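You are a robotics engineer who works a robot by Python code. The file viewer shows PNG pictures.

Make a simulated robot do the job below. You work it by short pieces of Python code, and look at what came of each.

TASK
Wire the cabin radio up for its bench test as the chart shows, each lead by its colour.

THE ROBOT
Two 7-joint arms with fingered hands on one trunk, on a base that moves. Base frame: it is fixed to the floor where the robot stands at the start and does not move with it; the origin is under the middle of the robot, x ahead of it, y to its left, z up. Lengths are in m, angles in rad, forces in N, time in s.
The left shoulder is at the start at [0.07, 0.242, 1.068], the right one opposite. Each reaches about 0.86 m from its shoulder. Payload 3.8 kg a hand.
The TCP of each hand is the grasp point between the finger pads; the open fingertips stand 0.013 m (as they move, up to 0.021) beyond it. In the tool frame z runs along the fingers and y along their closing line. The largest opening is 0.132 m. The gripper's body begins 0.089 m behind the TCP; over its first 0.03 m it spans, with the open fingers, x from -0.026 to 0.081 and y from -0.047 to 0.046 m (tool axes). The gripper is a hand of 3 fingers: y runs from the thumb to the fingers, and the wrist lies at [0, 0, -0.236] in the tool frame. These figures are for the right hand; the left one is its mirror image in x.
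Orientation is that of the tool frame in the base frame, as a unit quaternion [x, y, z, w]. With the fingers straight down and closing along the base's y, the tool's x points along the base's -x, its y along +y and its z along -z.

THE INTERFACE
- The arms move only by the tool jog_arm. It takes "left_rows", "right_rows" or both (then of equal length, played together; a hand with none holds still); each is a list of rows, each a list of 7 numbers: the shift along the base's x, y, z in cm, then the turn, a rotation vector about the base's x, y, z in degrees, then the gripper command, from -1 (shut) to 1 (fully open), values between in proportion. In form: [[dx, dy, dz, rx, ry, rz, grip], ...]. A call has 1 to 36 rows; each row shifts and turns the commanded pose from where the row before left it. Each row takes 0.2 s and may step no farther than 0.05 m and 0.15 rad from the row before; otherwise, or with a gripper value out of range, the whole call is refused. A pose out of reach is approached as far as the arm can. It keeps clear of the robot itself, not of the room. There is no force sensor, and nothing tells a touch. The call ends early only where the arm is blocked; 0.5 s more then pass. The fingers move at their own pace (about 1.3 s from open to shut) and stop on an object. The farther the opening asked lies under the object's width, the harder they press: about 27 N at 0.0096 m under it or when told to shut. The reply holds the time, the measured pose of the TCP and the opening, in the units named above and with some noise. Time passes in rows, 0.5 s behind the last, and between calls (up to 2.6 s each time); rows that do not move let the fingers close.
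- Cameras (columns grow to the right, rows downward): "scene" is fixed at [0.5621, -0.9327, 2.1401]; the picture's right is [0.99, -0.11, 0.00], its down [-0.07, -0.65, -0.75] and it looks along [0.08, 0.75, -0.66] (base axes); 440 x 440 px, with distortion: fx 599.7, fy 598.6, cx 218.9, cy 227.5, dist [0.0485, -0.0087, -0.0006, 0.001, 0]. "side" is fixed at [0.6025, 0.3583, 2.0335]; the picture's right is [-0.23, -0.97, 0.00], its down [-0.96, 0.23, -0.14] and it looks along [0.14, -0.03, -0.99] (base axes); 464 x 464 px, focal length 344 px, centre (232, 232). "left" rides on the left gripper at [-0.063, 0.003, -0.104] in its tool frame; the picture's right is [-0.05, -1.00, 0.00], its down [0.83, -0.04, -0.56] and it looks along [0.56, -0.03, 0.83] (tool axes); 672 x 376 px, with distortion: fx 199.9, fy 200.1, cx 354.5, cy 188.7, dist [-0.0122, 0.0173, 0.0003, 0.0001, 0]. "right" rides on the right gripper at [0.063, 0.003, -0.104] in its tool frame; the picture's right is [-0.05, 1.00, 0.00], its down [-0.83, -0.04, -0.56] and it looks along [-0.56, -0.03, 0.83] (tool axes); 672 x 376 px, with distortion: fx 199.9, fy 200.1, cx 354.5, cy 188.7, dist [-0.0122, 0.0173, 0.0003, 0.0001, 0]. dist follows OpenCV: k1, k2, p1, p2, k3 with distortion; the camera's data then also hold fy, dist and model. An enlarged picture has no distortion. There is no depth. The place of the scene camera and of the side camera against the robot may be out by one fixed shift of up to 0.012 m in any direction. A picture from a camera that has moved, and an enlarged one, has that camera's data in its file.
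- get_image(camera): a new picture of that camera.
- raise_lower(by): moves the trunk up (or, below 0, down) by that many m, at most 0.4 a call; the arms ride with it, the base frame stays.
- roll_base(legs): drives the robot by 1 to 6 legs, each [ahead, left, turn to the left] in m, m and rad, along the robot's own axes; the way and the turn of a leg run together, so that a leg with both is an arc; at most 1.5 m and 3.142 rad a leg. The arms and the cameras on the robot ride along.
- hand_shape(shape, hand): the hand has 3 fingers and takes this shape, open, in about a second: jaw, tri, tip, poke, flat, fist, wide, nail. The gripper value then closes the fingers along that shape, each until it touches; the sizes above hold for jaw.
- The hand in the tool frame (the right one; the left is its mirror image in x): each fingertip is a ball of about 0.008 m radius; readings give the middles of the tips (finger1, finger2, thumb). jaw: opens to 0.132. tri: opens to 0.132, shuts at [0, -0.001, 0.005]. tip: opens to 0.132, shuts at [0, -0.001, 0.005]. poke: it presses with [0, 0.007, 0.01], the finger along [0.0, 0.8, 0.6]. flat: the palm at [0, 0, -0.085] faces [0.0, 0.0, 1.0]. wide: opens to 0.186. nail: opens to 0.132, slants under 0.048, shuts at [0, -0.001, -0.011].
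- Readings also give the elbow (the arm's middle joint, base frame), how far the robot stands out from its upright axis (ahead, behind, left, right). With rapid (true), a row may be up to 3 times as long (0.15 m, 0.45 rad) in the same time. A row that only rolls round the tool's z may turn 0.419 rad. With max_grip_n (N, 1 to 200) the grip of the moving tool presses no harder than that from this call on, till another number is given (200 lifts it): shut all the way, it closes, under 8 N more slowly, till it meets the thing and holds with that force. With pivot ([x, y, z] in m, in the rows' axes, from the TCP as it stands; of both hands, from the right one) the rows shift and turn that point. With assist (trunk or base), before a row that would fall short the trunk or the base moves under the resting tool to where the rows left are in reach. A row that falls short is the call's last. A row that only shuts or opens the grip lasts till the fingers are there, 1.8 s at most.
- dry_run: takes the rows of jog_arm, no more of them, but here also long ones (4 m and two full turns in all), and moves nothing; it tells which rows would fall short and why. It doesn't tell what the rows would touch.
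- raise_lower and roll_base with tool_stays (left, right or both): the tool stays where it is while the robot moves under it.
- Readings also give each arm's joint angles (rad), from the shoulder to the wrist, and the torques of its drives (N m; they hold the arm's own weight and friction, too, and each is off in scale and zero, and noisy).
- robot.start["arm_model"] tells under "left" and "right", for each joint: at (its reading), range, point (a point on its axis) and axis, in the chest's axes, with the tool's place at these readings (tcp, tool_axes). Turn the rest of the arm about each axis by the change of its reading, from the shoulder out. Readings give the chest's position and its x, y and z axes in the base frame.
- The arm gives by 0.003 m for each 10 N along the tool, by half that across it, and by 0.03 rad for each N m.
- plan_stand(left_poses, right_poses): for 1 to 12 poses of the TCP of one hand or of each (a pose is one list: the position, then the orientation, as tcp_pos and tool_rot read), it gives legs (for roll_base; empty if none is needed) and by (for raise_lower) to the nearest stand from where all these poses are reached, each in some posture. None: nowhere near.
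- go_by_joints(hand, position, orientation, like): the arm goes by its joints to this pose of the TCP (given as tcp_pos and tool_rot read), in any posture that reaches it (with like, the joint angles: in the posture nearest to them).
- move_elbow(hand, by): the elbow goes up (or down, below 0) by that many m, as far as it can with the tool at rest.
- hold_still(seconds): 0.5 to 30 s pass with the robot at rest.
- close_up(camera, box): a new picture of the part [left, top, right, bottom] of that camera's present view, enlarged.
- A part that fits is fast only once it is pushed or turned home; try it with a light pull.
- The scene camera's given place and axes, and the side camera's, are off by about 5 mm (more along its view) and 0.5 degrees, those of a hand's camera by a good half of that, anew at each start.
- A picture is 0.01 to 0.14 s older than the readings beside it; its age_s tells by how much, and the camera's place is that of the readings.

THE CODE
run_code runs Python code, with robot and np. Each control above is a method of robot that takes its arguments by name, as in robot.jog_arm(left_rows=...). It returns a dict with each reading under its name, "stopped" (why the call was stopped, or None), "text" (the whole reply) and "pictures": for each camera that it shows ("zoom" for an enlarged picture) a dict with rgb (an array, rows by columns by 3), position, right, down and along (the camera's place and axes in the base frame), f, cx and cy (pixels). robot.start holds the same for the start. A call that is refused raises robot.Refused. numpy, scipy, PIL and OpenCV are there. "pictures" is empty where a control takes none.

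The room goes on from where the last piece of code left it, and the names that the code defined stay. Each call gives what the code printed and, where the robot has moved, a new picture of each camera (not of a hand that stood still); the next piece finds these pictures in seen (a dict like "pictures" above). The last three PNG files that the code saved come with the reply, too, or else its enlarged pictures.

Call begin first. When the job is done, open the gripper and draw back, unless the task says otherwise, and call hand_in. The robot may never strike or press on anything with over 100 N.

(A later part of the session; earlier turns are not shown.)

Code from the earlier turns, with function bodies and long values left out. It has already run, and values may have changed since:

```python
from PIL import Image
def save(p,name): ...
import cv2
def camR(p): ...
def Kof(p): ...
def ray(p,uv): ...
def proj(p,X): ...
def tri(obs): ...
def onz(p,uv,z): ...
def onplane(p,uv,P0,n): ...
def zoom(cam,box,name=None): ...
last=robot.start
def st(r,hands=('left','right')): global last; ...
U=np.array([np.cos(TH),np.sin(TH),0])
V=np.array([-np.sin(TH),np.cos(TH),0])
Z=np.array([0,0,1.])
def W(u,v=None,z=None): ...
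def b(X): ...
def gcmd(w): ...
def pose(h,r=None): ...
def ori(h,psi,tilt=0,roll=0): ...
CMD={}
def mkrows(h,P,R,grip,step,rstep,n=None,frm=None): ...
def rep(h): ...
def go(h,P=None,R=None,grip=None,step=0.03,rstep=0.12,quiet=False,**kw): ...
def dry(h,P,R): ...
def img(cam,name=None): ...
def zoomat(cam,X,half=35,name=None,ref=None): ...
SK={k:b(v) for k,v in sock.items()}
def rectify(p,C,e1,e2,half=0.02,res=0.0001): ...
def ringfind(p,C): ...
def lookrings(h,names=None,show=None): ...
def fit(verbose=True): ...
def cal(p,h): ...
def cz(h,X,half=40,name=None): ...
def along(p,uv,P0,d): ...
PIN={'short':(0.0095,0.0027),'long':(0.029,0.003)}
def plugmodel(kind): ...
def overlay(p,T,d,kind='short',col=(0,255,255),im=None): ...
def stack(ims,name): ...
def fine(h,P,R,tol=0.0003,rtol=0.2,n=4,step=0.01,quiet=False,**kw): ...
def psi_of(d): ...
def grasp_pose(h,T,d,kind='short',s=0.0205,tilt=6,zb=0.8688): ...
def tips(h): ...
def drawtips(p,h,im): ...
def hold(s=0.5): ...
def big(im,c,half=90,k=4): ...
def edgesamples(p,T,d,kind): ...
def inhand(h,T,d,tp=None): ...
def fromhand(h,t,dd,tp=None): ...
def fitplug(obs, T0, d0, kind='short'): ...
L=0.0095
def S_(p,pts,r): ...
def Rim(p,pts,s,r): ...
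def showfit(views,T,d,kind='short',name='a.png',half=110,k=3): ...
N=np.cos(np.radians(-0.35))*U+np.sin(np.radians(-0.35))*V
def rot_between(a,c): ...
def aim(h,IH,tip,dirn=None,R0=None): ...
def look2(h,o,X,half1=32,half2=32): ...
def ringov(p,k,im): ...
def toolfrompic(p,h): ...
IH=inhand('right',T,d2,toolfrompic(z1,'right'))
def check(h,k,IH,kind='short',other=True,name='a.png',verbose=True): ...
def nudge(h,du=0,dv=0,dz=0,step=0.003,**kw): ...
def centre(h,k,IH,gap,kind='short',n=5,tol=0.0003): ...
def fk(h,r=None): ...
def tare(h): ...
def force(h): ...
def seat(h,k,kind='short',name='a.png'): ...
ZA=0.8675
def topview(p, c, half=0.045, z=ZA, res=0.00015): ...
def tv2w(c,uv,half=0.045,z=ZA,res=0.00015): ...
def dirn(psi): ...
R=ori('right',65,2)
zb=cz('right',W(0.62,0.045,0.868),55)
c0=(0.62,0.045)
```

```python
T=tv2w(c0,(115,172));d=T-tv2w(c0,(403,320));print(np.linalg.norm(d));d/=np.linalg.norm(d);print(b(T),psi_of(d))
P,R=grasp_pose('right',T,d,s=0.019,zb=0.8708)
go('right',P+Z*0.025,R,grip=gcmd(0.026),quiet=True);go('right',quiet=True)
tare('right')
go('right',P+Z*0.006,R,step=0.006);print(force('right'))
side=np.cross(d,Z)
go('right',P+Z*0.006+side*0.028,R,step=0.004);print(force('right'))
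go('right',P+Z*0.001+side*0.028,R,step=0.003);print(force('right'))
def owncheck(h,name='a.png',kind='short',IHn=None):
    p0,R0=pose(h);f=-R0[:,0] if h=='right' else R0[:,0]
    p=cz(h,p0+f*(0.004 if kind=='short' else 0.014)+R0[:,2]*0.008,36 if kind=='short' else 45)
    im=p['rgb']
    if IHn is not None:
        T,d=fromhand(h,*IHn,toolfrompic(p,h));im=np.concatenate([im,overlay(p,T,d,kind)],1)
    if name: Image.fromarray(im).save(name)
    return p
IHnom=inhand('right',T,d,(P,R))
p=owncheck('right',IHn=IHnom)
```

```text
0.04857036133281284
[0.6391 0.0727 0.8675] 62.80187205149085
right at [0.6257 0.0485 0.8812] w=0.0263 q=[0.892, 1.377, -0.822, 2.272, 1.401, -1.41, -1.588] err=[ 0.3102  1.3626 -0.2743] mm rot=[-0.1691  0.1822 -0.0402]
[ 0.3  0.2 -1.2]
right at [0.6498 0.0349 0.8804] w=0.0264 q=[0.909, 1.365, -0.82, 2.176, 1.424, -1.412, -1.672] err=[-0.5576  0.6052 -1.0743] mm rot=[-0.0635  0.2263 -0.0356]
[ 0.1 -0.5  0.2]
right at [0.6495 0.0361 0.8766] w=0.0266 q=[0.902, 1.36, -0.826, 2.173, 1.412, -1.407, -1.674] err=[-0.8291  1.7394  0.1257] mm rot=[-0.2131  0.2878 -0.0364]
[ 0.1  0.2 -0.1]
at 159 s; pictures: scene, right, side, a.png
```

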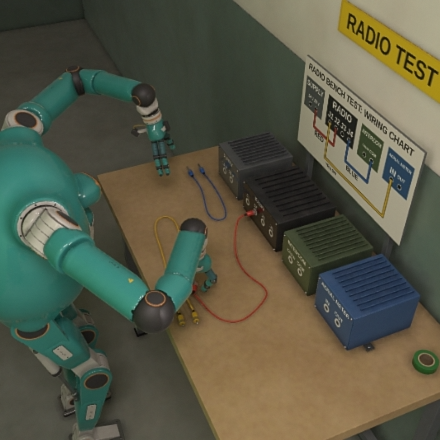

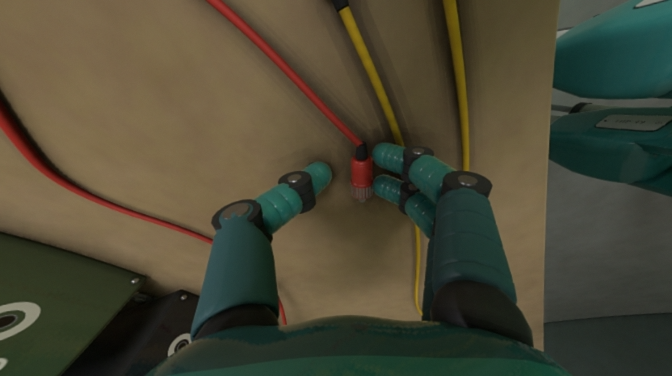

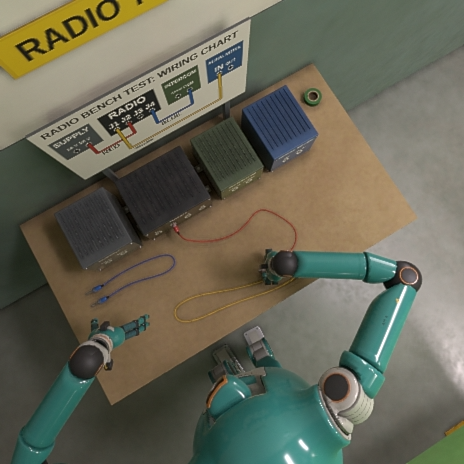

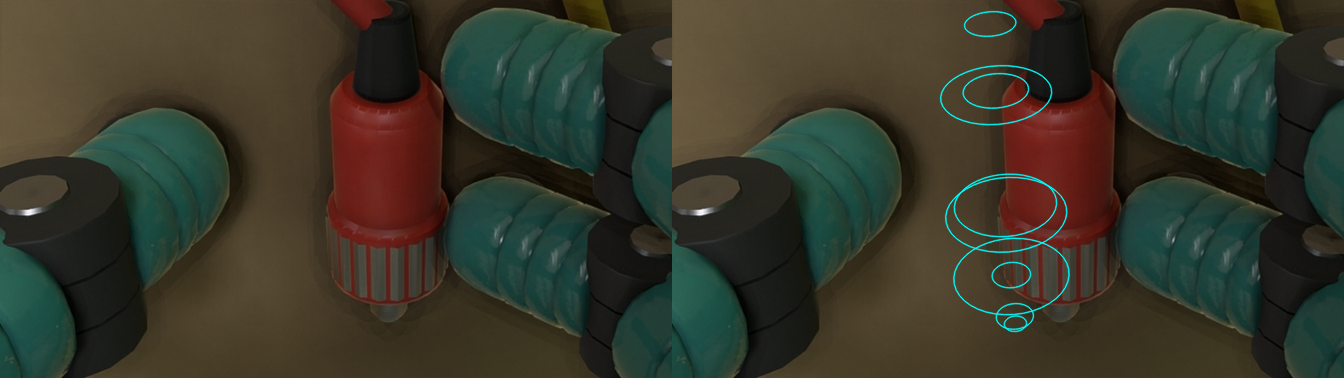

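```python
go('right',CMD['right'][0]-Z*0.001-d*0.0005,quiet=True);print(force('right'))
go('right',grip=-1,max_grip_n=15,quiet=True);hold();print(force('right'),last['right_fingertips'])
p=owncheck('right','a.png',IHn=IH)
go('right',CMD['right'][0]+Z*0.05,step=0.008);hold()
p=owncheck('right','b.png',IHn=IH)
```

```text
[ 0.6  0.1 -2.5]
[ 0.   0.4 -1.2] [[0.0126, 0.0151, 0.0045], [-0.0125, 0.0128, 0.0055], [0.0002, -0.0124, 0.003]]
right at [0.6492 0.0343 0.923 ] w=0.0105 q=[0.974, 1.408, -0.763, 2.196, 1.531, -1.477, -1.667] err=[-0.9511  0.4073 -2.4743] mm rot=[-0.1691  0.1822 -0.0402]
at 163 s; pictures: scene, right, side, a.png, b.png
```

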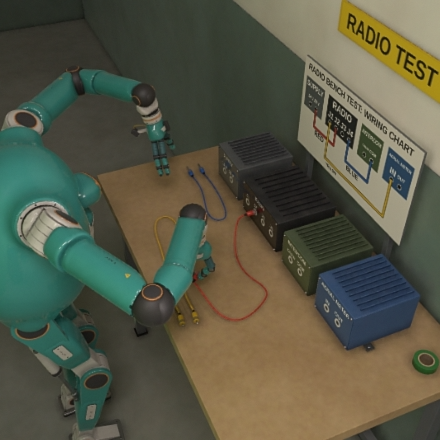

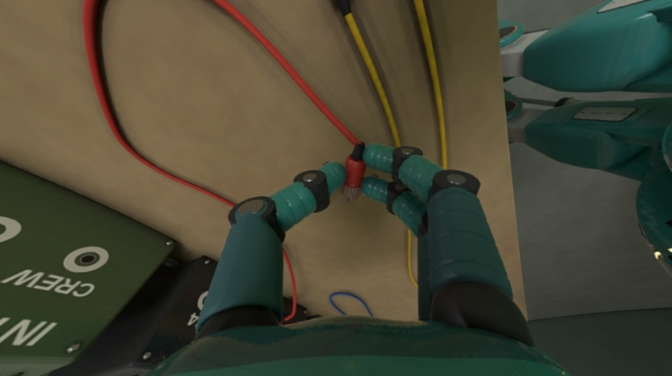

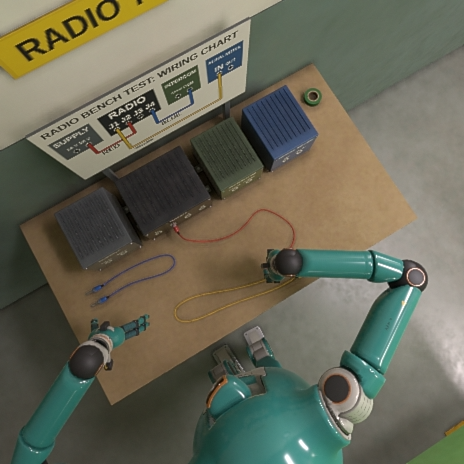

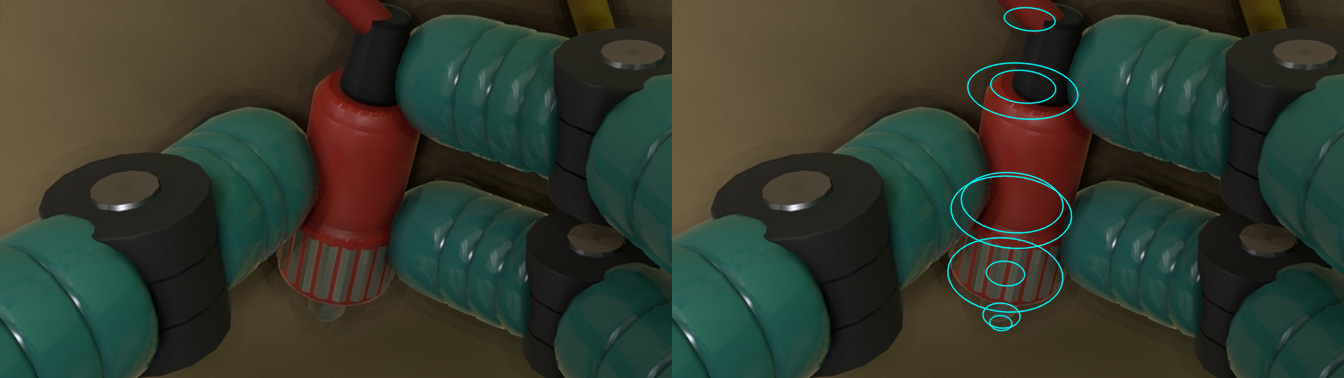

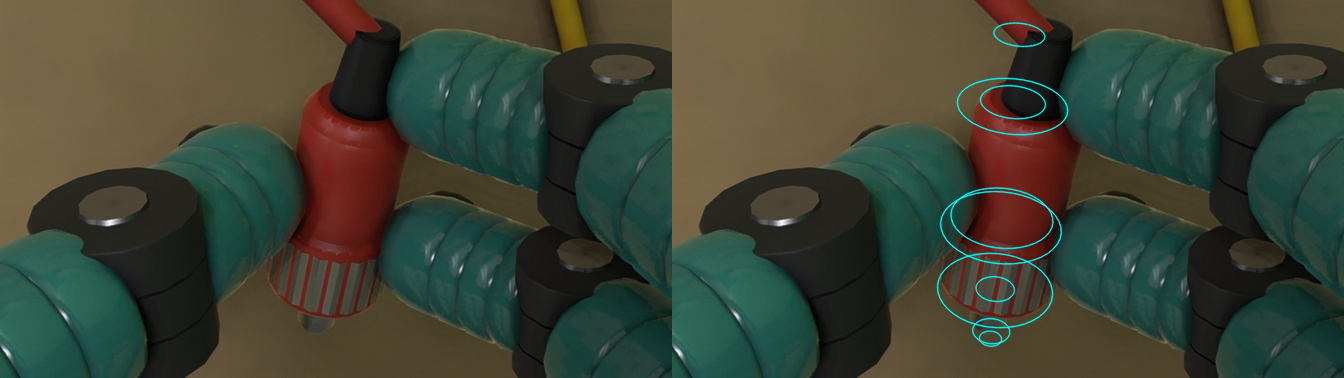

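```python
go('right',W(0.69,0.22,0.95),ori('right',40,6),step=0.015,rstep=0.06)
r=st(robot.roll_base(legs=[[0.0,0.17,0]],tool_stays='right'));CMD.clear();print(r['robot x, y, heading'],r['stopped']);rep('left');rep('right')
go('left',W(0.80,0.60,0.97),ori('left',-75,45),grip=gcmd(0.10),quiet=True)
go('left',W(0.81,0.585,0.912),ori('left',-75,45))
go('right',W(0.74,0.39,0.94),ori('right',20,6),step=0.015,rstep=0.06,quiet=True)
go('right',W(0.84,0.416,0.921),ori('right',13,6),step=0.015,rstep=0.06);hold()
P0=pose('right')[0]
z1=cz('right',P0+U*0.005-Z*0.008,32); zl=cz('left',P0+U*0.01,32)
stack([z1['rgb'],zl['rgb']],'a.png')
```

```text
right at [0.6911 0.2215 0.9492] w=0.0095 q=[1.349, 0.815, -0.942, 2.004, 1.391, -1.717, -0.873] err=[ 1.1031  1.5346 -0.8   ] mm rot=[-0.1723  0.1885 -0.0599]
[0.1233, 0.5405, 0.301] None
left at [0.7391 0.6702 0.9985] w=0.132 q=[1.353, 1.21, -0.909, 2.039, 1.489, -1.497, -0.974]
right at [0.6887 0.222  0.9486] w=0.0101 q=[1.094, 1.293, -0.77, 2.089, 1.51, -1.585, -1.26]
left at [0.8096 0.5863 0.9135] w=0.0992 q=[1.016, 0.977, -0.792, 1.637, 1.71, -0.976, -2.257] err=[-0.429   1.2927  1.5   ] mm rot=[-0.2984  0.0206 -0.0584]
right at [0.8414 0.4163 0.9213] w=0.0101 q=[1.461, 0.548, -0.99, 1.286, 1.239, -1.632, -0.838] err=[1.4413 0.3434 0.3   ] mm rot=[ 0.1368 -0.0662  0.0567]
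at 179 s; pictures: scene, right, left, side, a.png
```

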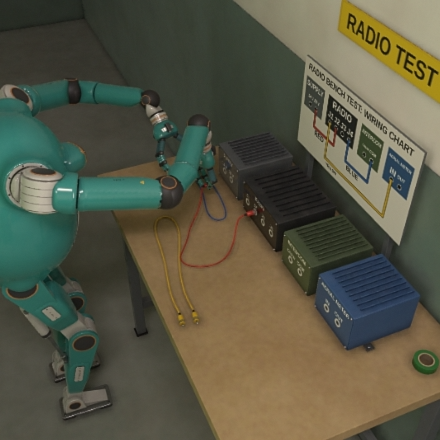

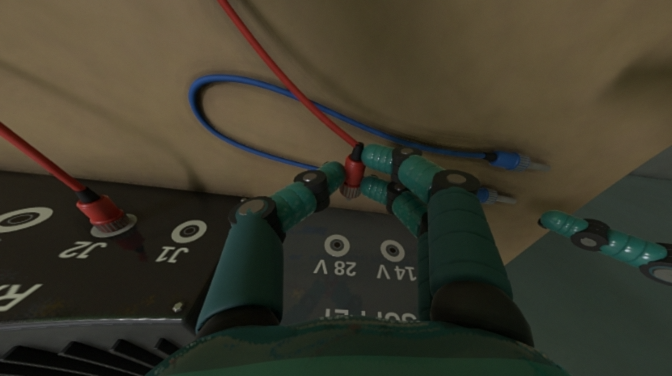

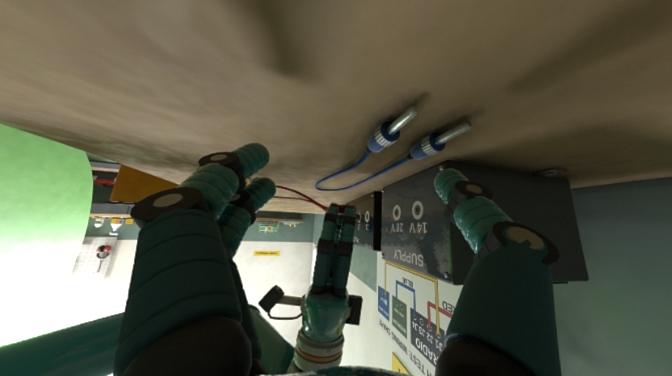

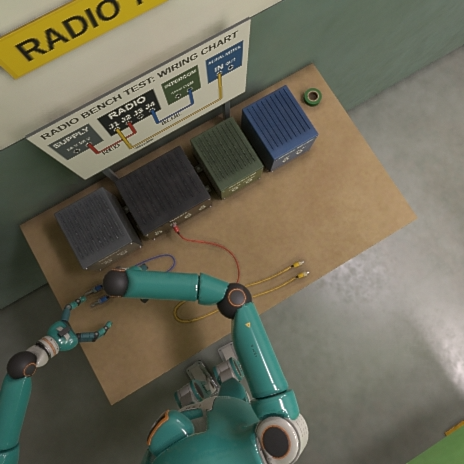

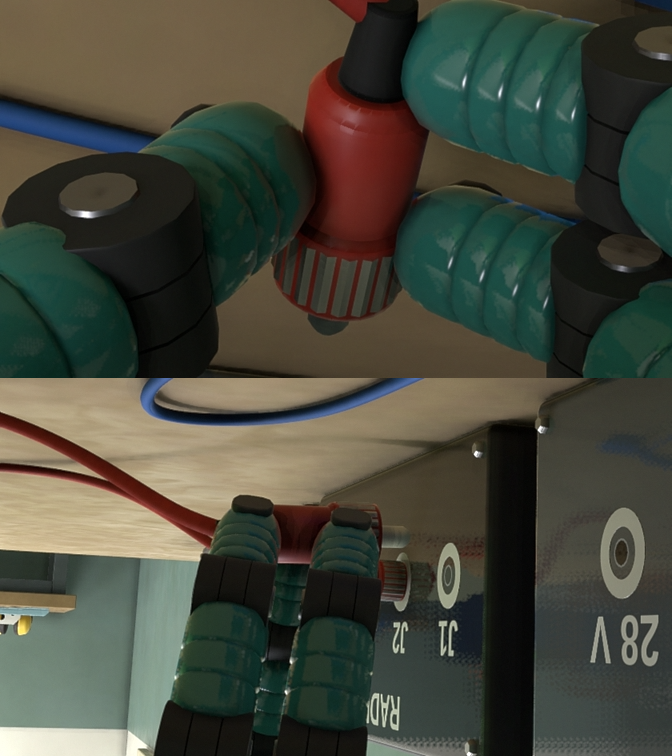

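```python
obs=S_(z1,[(308,322),(349,325)],0.0027)+Rim(z1,[(335,320),(288,297),(385,308)],L,0.0080)+S_(z1,[(274,272)],0.0079)+S_(z1,[(305,112),(427,135),(416,190)],0.0069)
obs+=[(zl,(408,159),'pt',0,0)]+S_(zl,[(392,148),(392,170)],0.0027)+S_(zl,[(292,127),(292,185)],0.0069)+S_(zl,[(370,125)],0.0079)
T,d=fitplug(obs,P0+U*0.028-Z*0.007,U)
showfit([z1,zl],T,d)
IH=inhand('right',T,d,toolfrompic(z1,'right'));print(IH)
```

```text
tip [0.8683 0.4174 0.912 ] psi 1.1 pitch -2.0 res [-0.  -0.1  0.1  0.3  0.4  0.   0.  -0.   0.1 -0.  -0.1  0.5 -0.1  0.2  0.   0.3  0.2]
(array([-0.0257, -0.0039,  0.0118]), array([-0.9682, -0.2054,  0.1426]))
at 179 s; pictures: a.png
```

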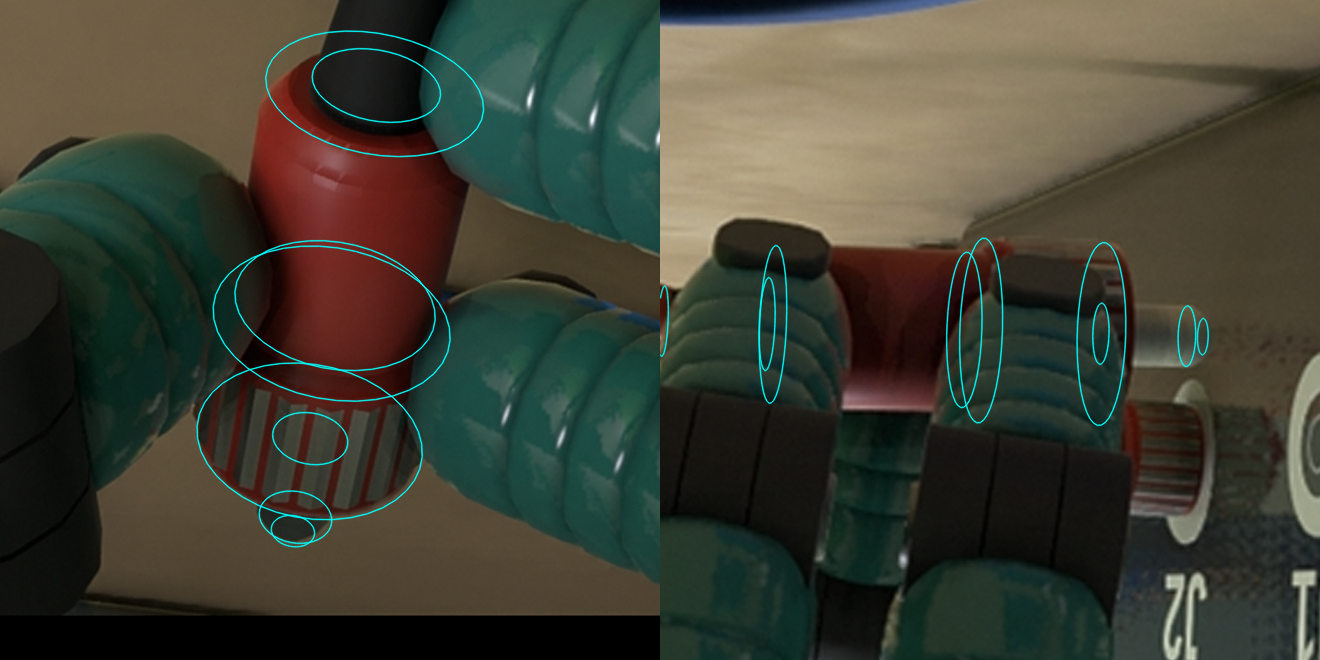

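```python
def line_up(h,k,IH,kind='short',gap=0.003):
    P,R=aim(h,IH,W(SK[k])-N*(gap+0.004))
    go(h,P,R,step=0.012,quiet=True)
    es=[]
    e,_=check(h,k,IH,kind,other=False,name=None)
    nudge(h,-gap-e[0],-e[1],-e[2])
    e,_=check(h,k,IH,kind,other=False,name=None)
    nudge(h,0.5*(-gap-e[0]),-0.8*e[1],-0.5*e[2])
    tare(h)
line_up('right','28V',IH)
e,vs=check('right','28V',IH)
```

```text
tip-ring mm [-4.8  1.4  1.1] ring off [-0.   0.1 -1.5] sc 0.70 psi -0.3 pitch 0.1 w 0.0101 lead [-2.2 -1.5  0.4]
tip-ring mm [-2.8 -0.2 -1.4] ring off [ 0.  -0.2  0. ] sc 0.70 psi -0.4 pitch 0.2 w 0.0101 lead [-2.4 -1.   0.3]
tip-ring mm [-4.7 -0.9  1.4] ring off [-0.  -0.5 -2.2] sc 0.66 psi -0.4 pitch 0.3 w 0.0101 lead [-0.5  0.2  0.5]
at 181 s; pictures: scene, right, side, a.png
```

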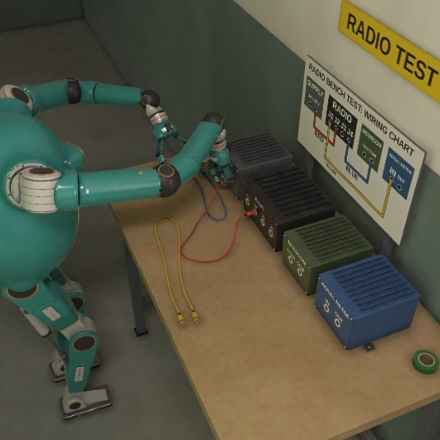

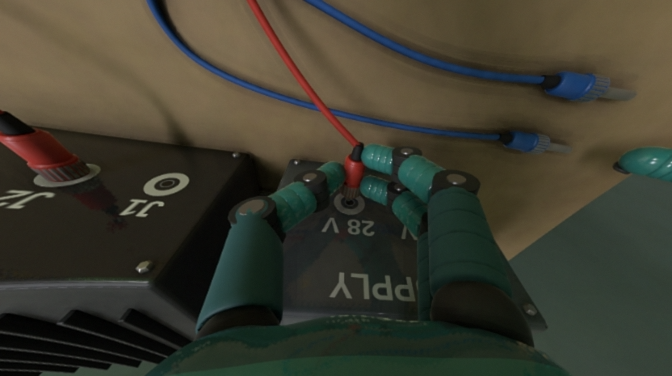

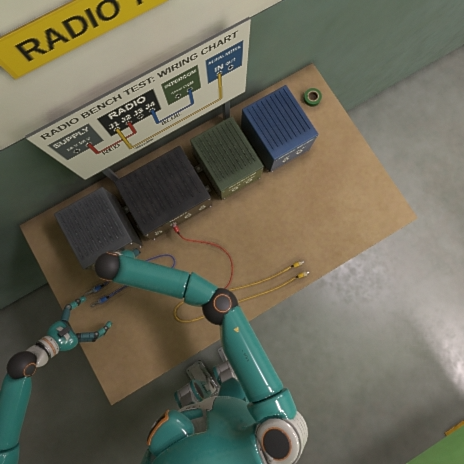

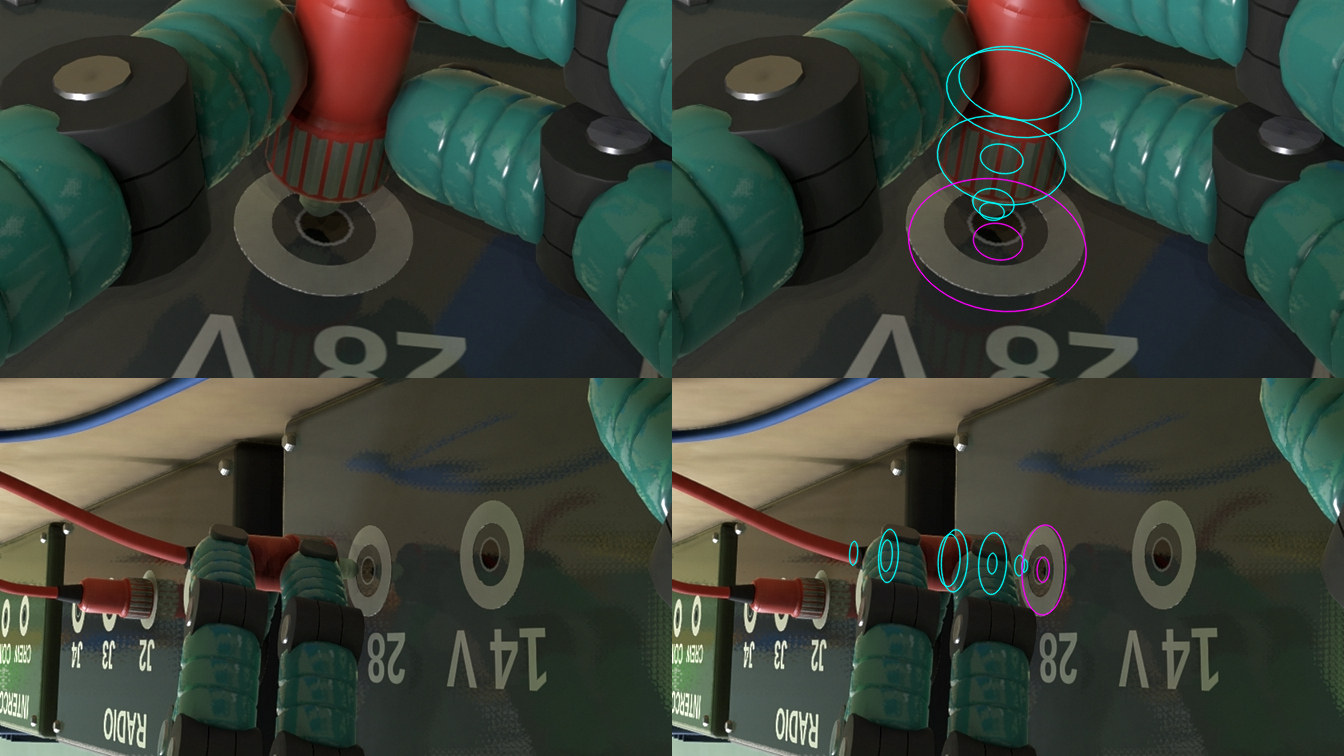

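```python
def push(h,k,IH,kind='short',n=8,dstep=0.002,Fmax=19,other=True):
    for i in range(n):
        nudge(h,dstep,step=0.001)
        F=force(h);p,R=pose(h);print(i,'F',F,'depth mm %.1f'%(((p+R@IH[0])-W(SK[k]))@N*1000),'w',last[h+'_width'])
        if F[0]>Fmax or np.hypot(F[1],F[2]*0.5)>7: break
    return check(h,k,IH,kind,other=other)
nudge('right',0.001,0.0008,0.0002);tare('right')
e,vs=push('right','28V',IH,n=3)
```

```text
0 F [ 0.4 -0.2  0. ] depth mm -1.9 w 0.0101
1 F [ 2.5  0.5 -0.2] depth mm 0.8 w 0.0101
2 F [ 4.5  0.5 -0.9] depth mm 1.6 w 0.0106
tip-ring mm [0.2 0.4 2.6] ring off [-0.  -1.1 -0.4] sc 0.55 psi -0.5 pitch 0.0 w 0.0106 lead [ 1.5  0.2 -2.4]
at 184 s; pictures: scene, right, side, a.png
```

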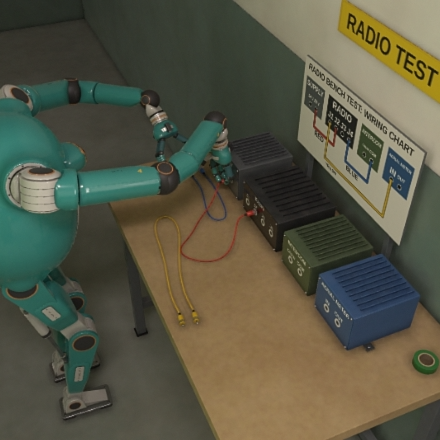

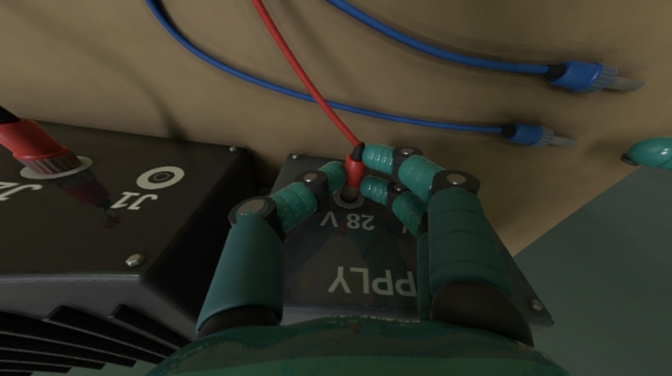

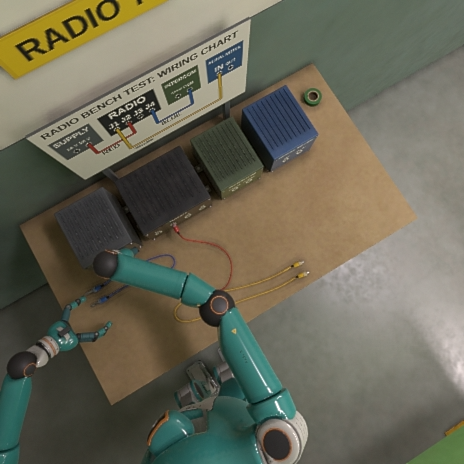

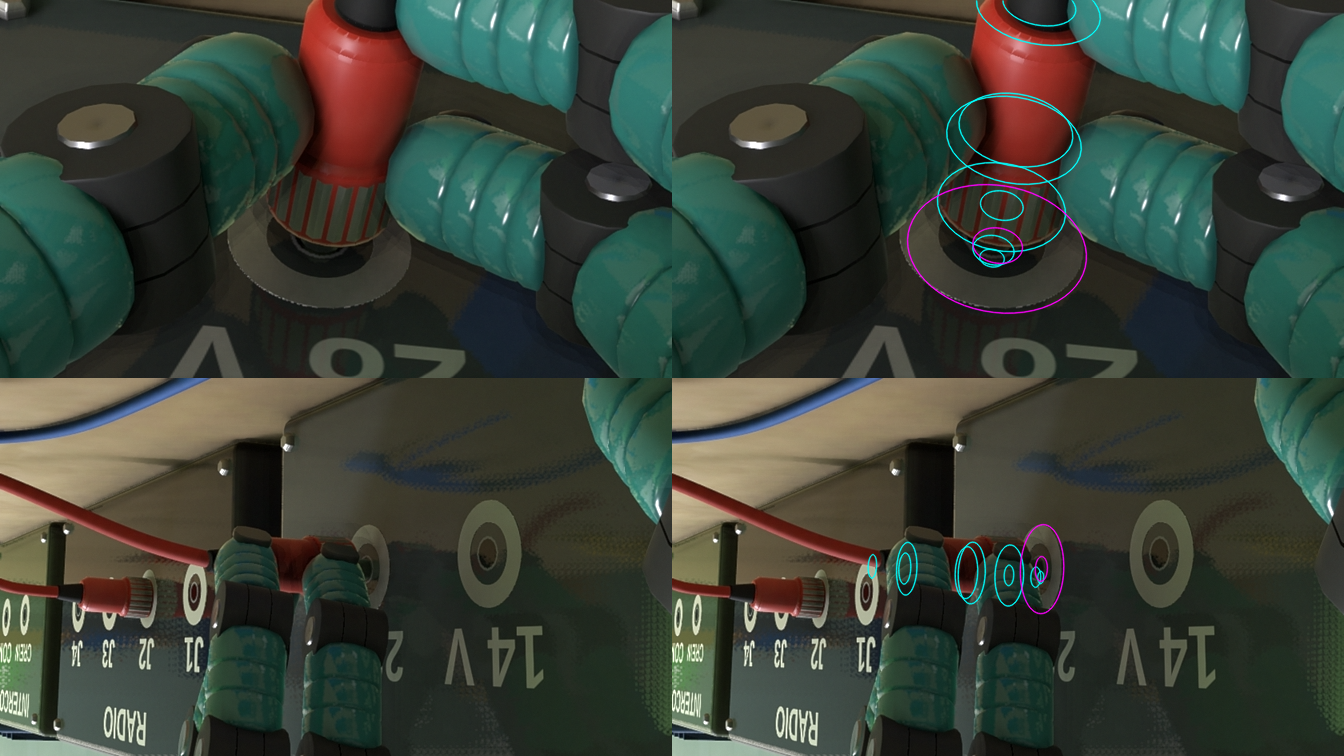

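```python
e,vs=push('right','28V',IH,n=7,Fmax=17.5)
```

```text
0 F [ 6.6  1.  -1.5] depth mm 2.6 w 0.0107
1 F [10.2  0.5 -1.2] depth mm 4.0 w 0.011
2 F [12.4  0.2 -1.9] depth mm 4.0 w 0.0111
3 F [11.   0.9 -2.3] depth mm 8.7 w 0.0112
4 F [12.5  0.9 -1.1] depth mm 9.5 w 0.0112
5 F [17.8  2.7 -1.8] depth mm 9.8 w 0.0112
ring not found 0.17797726
tip-ring mm [ 9.2 -0.7 -0.6] ring off [0. 0. 0.] sc 0.18 psi -0.2 pitch -0.4 w 0.0112 lead [4.4 0.2 0.2]
at 188 s; pictures: scene, right, side, a.png
```

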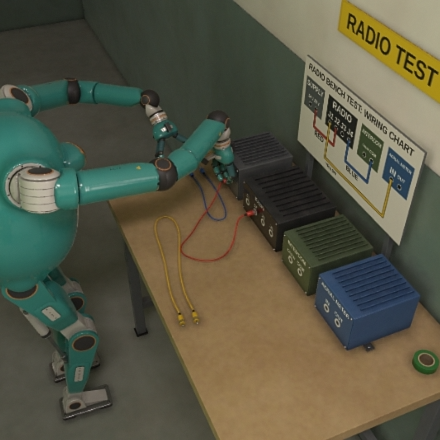

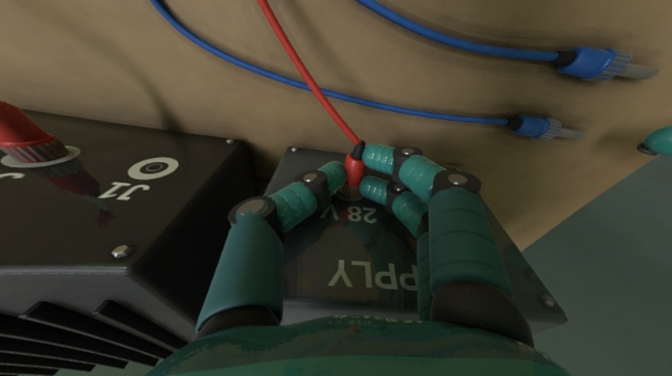

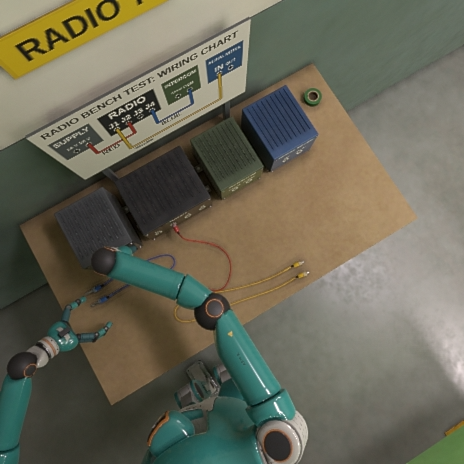

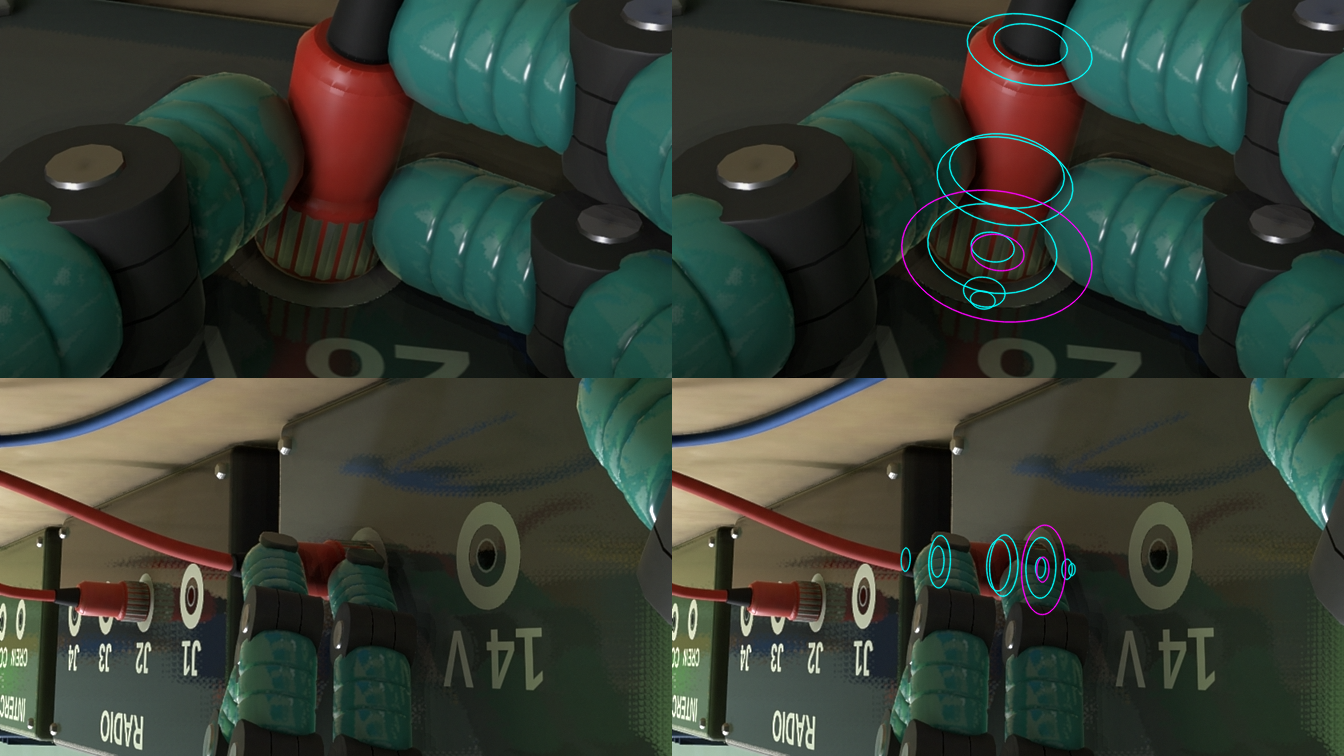

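```python
def finish(h,k,IH,kind='short',pull=2.3,open_w=0.028):
    for i in range(14):
        F=force(h)
        if F[0]<-pull: break
        nudge(h,-0.002 if F[0]>3 else -0.001)
    p,R=pose(h);print('pull',force(h),'depth mm %.1f'%(((p+R@IH[0])-W(SK[k]))@N*1000))
    check(h,k,IH,kind,other=False,name='b.png')
    nudge(h,0.0015);print(force(h))
    go(h,grip=gcmd(open_w),quiet=True)
    nudge(h,-0.003)
    nudge(h,-0.004,0,0.04,step=0.008);print(force(h))
finish('right','28V',IH)
go('right',W(0.84,0.40,1.02),ori('right',0,6),grip=gcmd(0.06),quiet=True)
stack([seat('left','28V',name=None),seat('right','28V',name=None)],'a.png')
```

```text
pull [-4.4 -1.7 -0.3] depth mm 7.4
ring not found 0
tip-ring mm [ 8.7 -0.7  1.4] ring off [0. 0. 0.] sc 0.00 psi -0.4 pitch 0.2 w 0.0098 lead [-4.   0.2 -1.5]
[-1.8 -0.7 -0.7]
[-1.  -0.4  0.3]
at 195 s; pictures: scene, right, side, b.png, a.png
```

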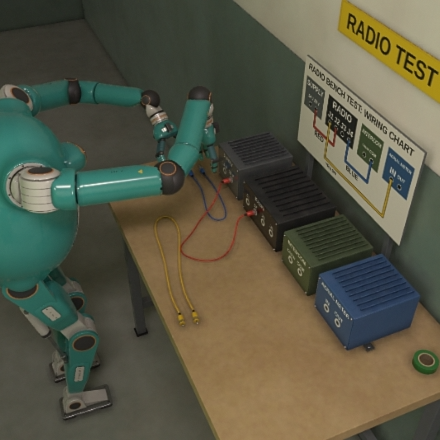

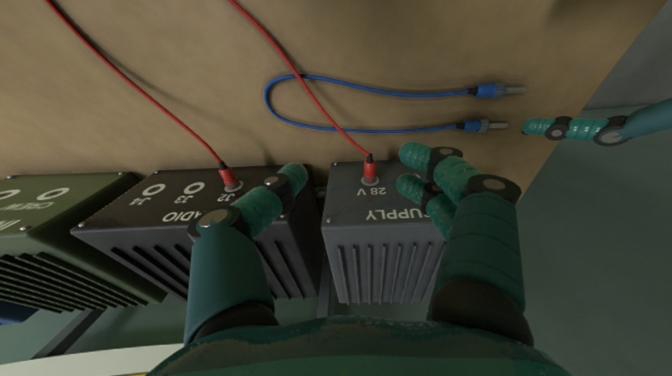

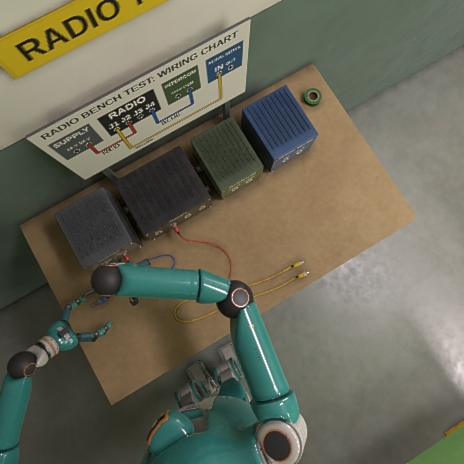

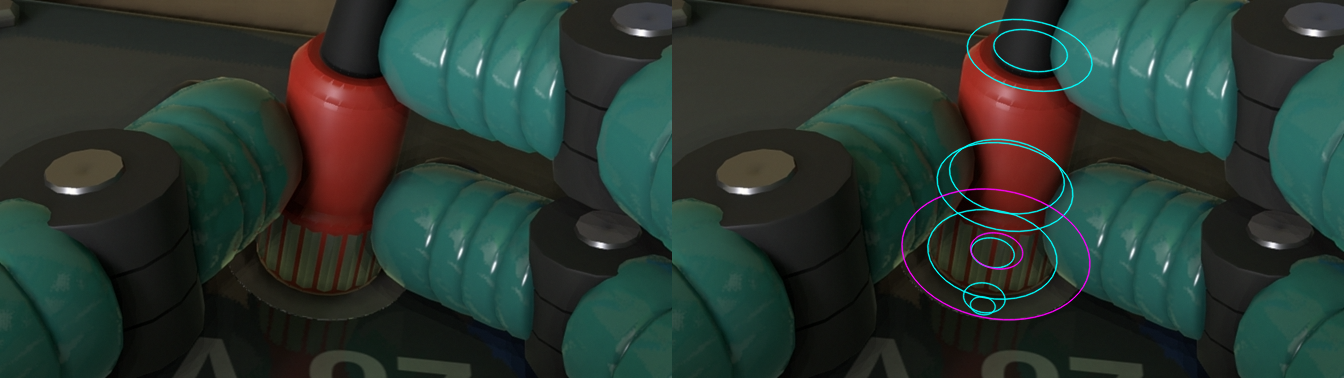

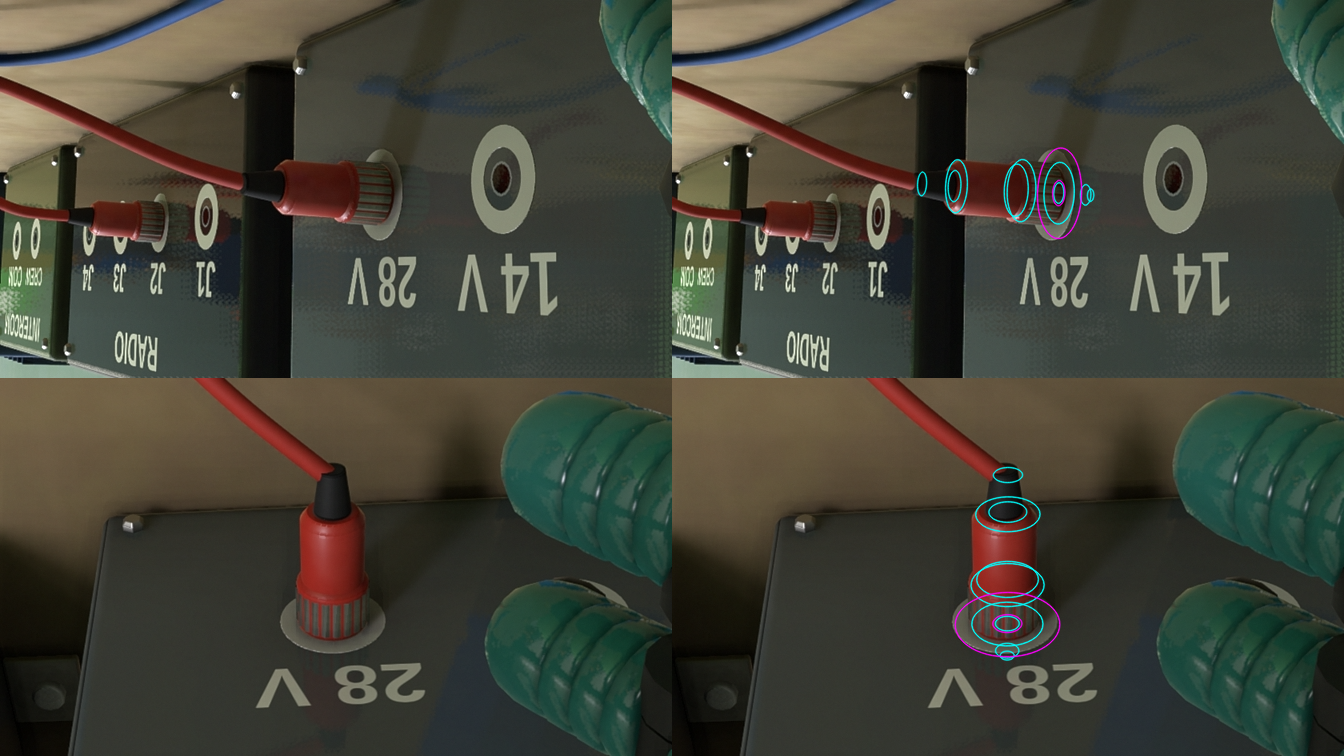

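```python
go('left',W(0.76,0.66,0.98),ori('left',-60,35),quiet=True)
go('left',W(0.66,0.78,1.05),ori('left',0,6),grip=gcmd(0.06))
go('right',W(0.83,0.52,1.0),ori('right',45,6),quiet=True,grip=gcmd(0.07))
za=cz('right',W(0.857,0.56,0.868),50)
go('right',W(0.84,0.575,0.95),ori('right',90,6))
zb=cz('right',W(0.857,0.56,0.868),60)
c0=(0.86,0.56);Image.fromarray(np.concatenate([topview(p,c0,0.06,res=0.0002) for p in (za,zb)],1)).save('a.png');stack([za['rgb'],zb['rgb']],'b.png')
```

```text
left at [0.6597 0.7781 1.0501] w=0.0598 q=[1.306, 1.566, -0.757, 2.171, 1.766, -1.653, -0.6] err=[-0.2773 -1.8681  0.1   ] mm rot=[-0.3026 -0.448   0.1073]
right at [0.8412 0.5737 0.9496] w=0.0697 q=[1.745, 0.089, -1.019, 0.59, 1.379, -1.574, -2.316] err=[ 1.1503 -1.2855 -0.4   ] mm rot=[ 0.0977  0.2171 -0.1504]
at 202 s; pictures: scene, right, left, side, a.png, b.png
```

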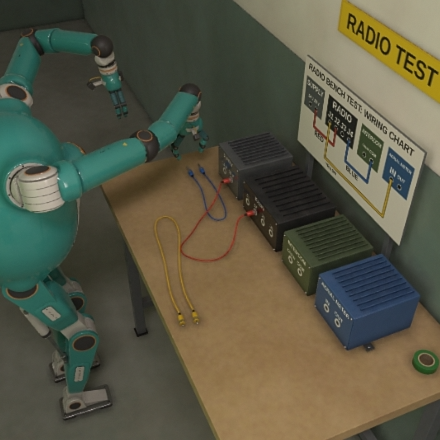

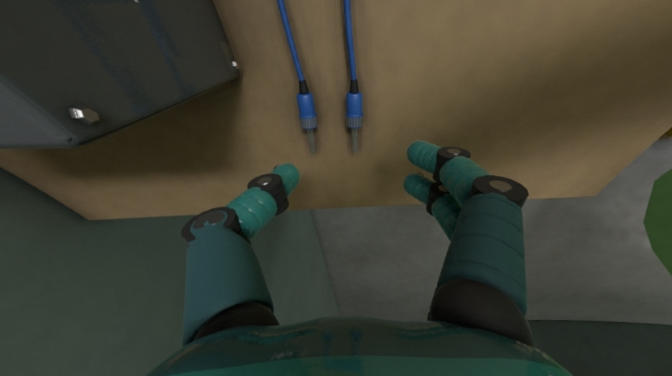

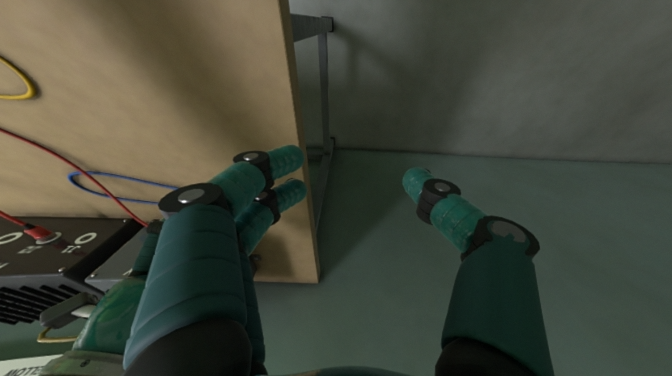

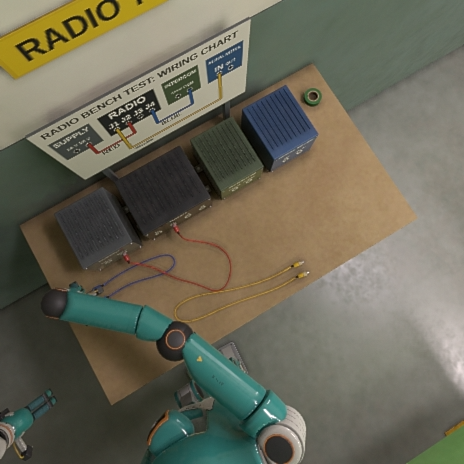

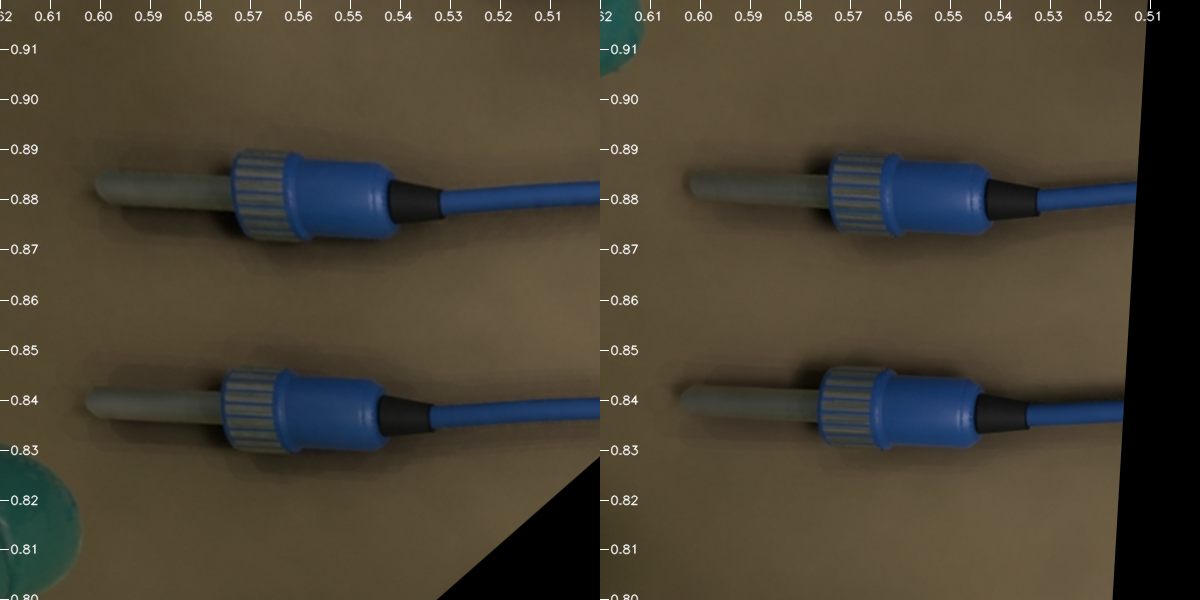

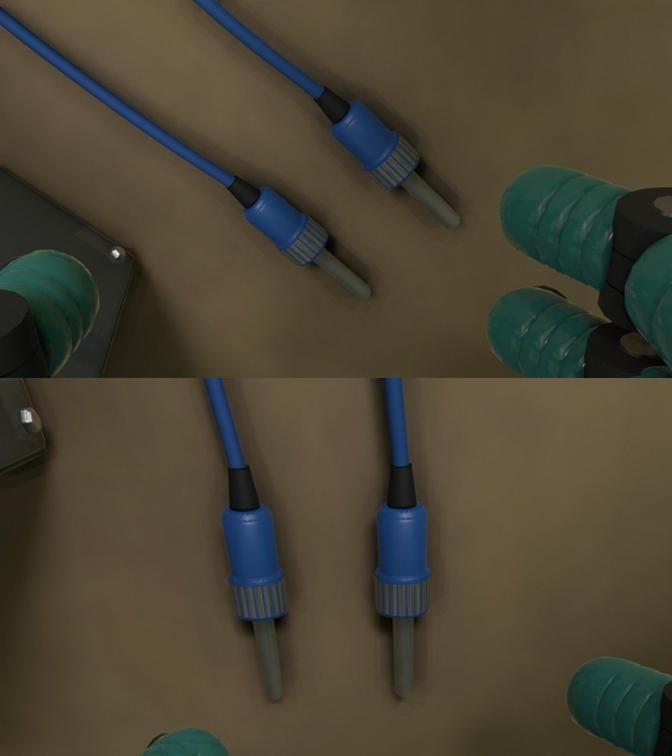

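```python
p=cal(img('right'),'right')
for uv in [(82,115),(234,64),(75,145),(240,76)]: print(b(onplane(p,uv,W(0.9302,0.5,0.9),N)))
PIN['long']=(0.030,0.0032);PIN['short']=(0.0092,0.0027)
def plugmodel(kind):
    L,r=PIN[kind]
    return [(0,r*0.5),(0.002,r),(L,r),(L,0.0079),(L+0.011,0.0079),(L+0.0125,0.0069),(L+0.027,0.0069),(L+0.029,0.004),(L+0.039,0.003)]
T,e=tri([(za,(369,294)),(zb,(276,699-378))]);Bq,e2=tri([(za,(231,182)),(zb,(238,468-378))]);print(b(T),e,b(Bq),e2,np.linalg.norm(T-Bq))
T2,e=tri([(za,(458,224)),(zb,(402,697-378))]);Bq2,e2=tri([(za,(320,92)),(zb,(401,467-378))]);print(b(T2),e,b(Bq2),e2,np.linalg.norm(T2-Bq2))
T=W(0.8826,0.6012,ZA);d=T-W(0.8793,0.5320,ZA);d/=np.linalg.norm(d)
r=st(robot.roll_base(legs=[[0.0,0.12,0]],tool_stays='right'));CMD.clear();print(r['robot x, y, heading'],r['stopped']);rep('left');rep('right')
P,R=grasp_pose('right',T,d,'long',s=0.0185,zb=0.8708)
go('right',P+Z*0.06,R,grip=gcmd(0.024),quiet=True);go('right',quiet=True);tare('right')
go('right',P+Z*0.025,R,step=0.01);print(force('right'))
go('right',P+Z*0.003,R,step=0.006);print(force('right'))
IHnom=inhand('right',T,d,(P,R))
p=owncheck('right',kind='long',IHn=IHnom)
```

```text
[0.9303 0.5181 0.9799]
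[0.9303 0.5181 0.8668]
[0.9304 0.525  0.9885]
[0.9304 0.5268 0.8646]
[0.8833 0.6028 0.8647] [0.0007, 0.0007] [0.8804 0.5327 0.8647] [0.0004, 0.0004] 0.0701846975709076
[0.8407 0.6068 0.8617] [0.0005, 0.0005] [0.8369 0.5351 0.8636] [0.0006, 0.0006] 0.07176041430459815
[0.0844, 0.6557, 0.299] None
left at [0.6607 0.9002 1.0501] w=0.0598 q=[1.302, 1.557, -0.763, 2.168, 1.761, -1.653, -0.602]
right at [0.8417 0.5748 0.9503] w=0.0697 q=[1.567, 0.471, -1.004, 1.096, 1.405, -1.635, -2.238]
right at [0.8805 0.5515 0.8994] w=0.0236 q=[1.538, 0.401, -1.023, 0.845, 1.354, -1.539, -2.386] err=[ 0.711  -0.8298 -1.0743] mm rot=[-0.0036 -0.2858 -0.0618]
[ 0.2  0.  -1. ]
right at [0.8802 0.5511 0.8774] w=0.0236 q=[1.508, 0.386, -1.03, 0.827, 1.337, -1.504, -2.398] err=[ 0.4    -1.1511 -1.0743] mm rot=[-0.0036 -0.2858 -0.0618]
[ 0.3  0.1 -1. ]
at 209 s; pictures: scene, right, left, side, a.png
```

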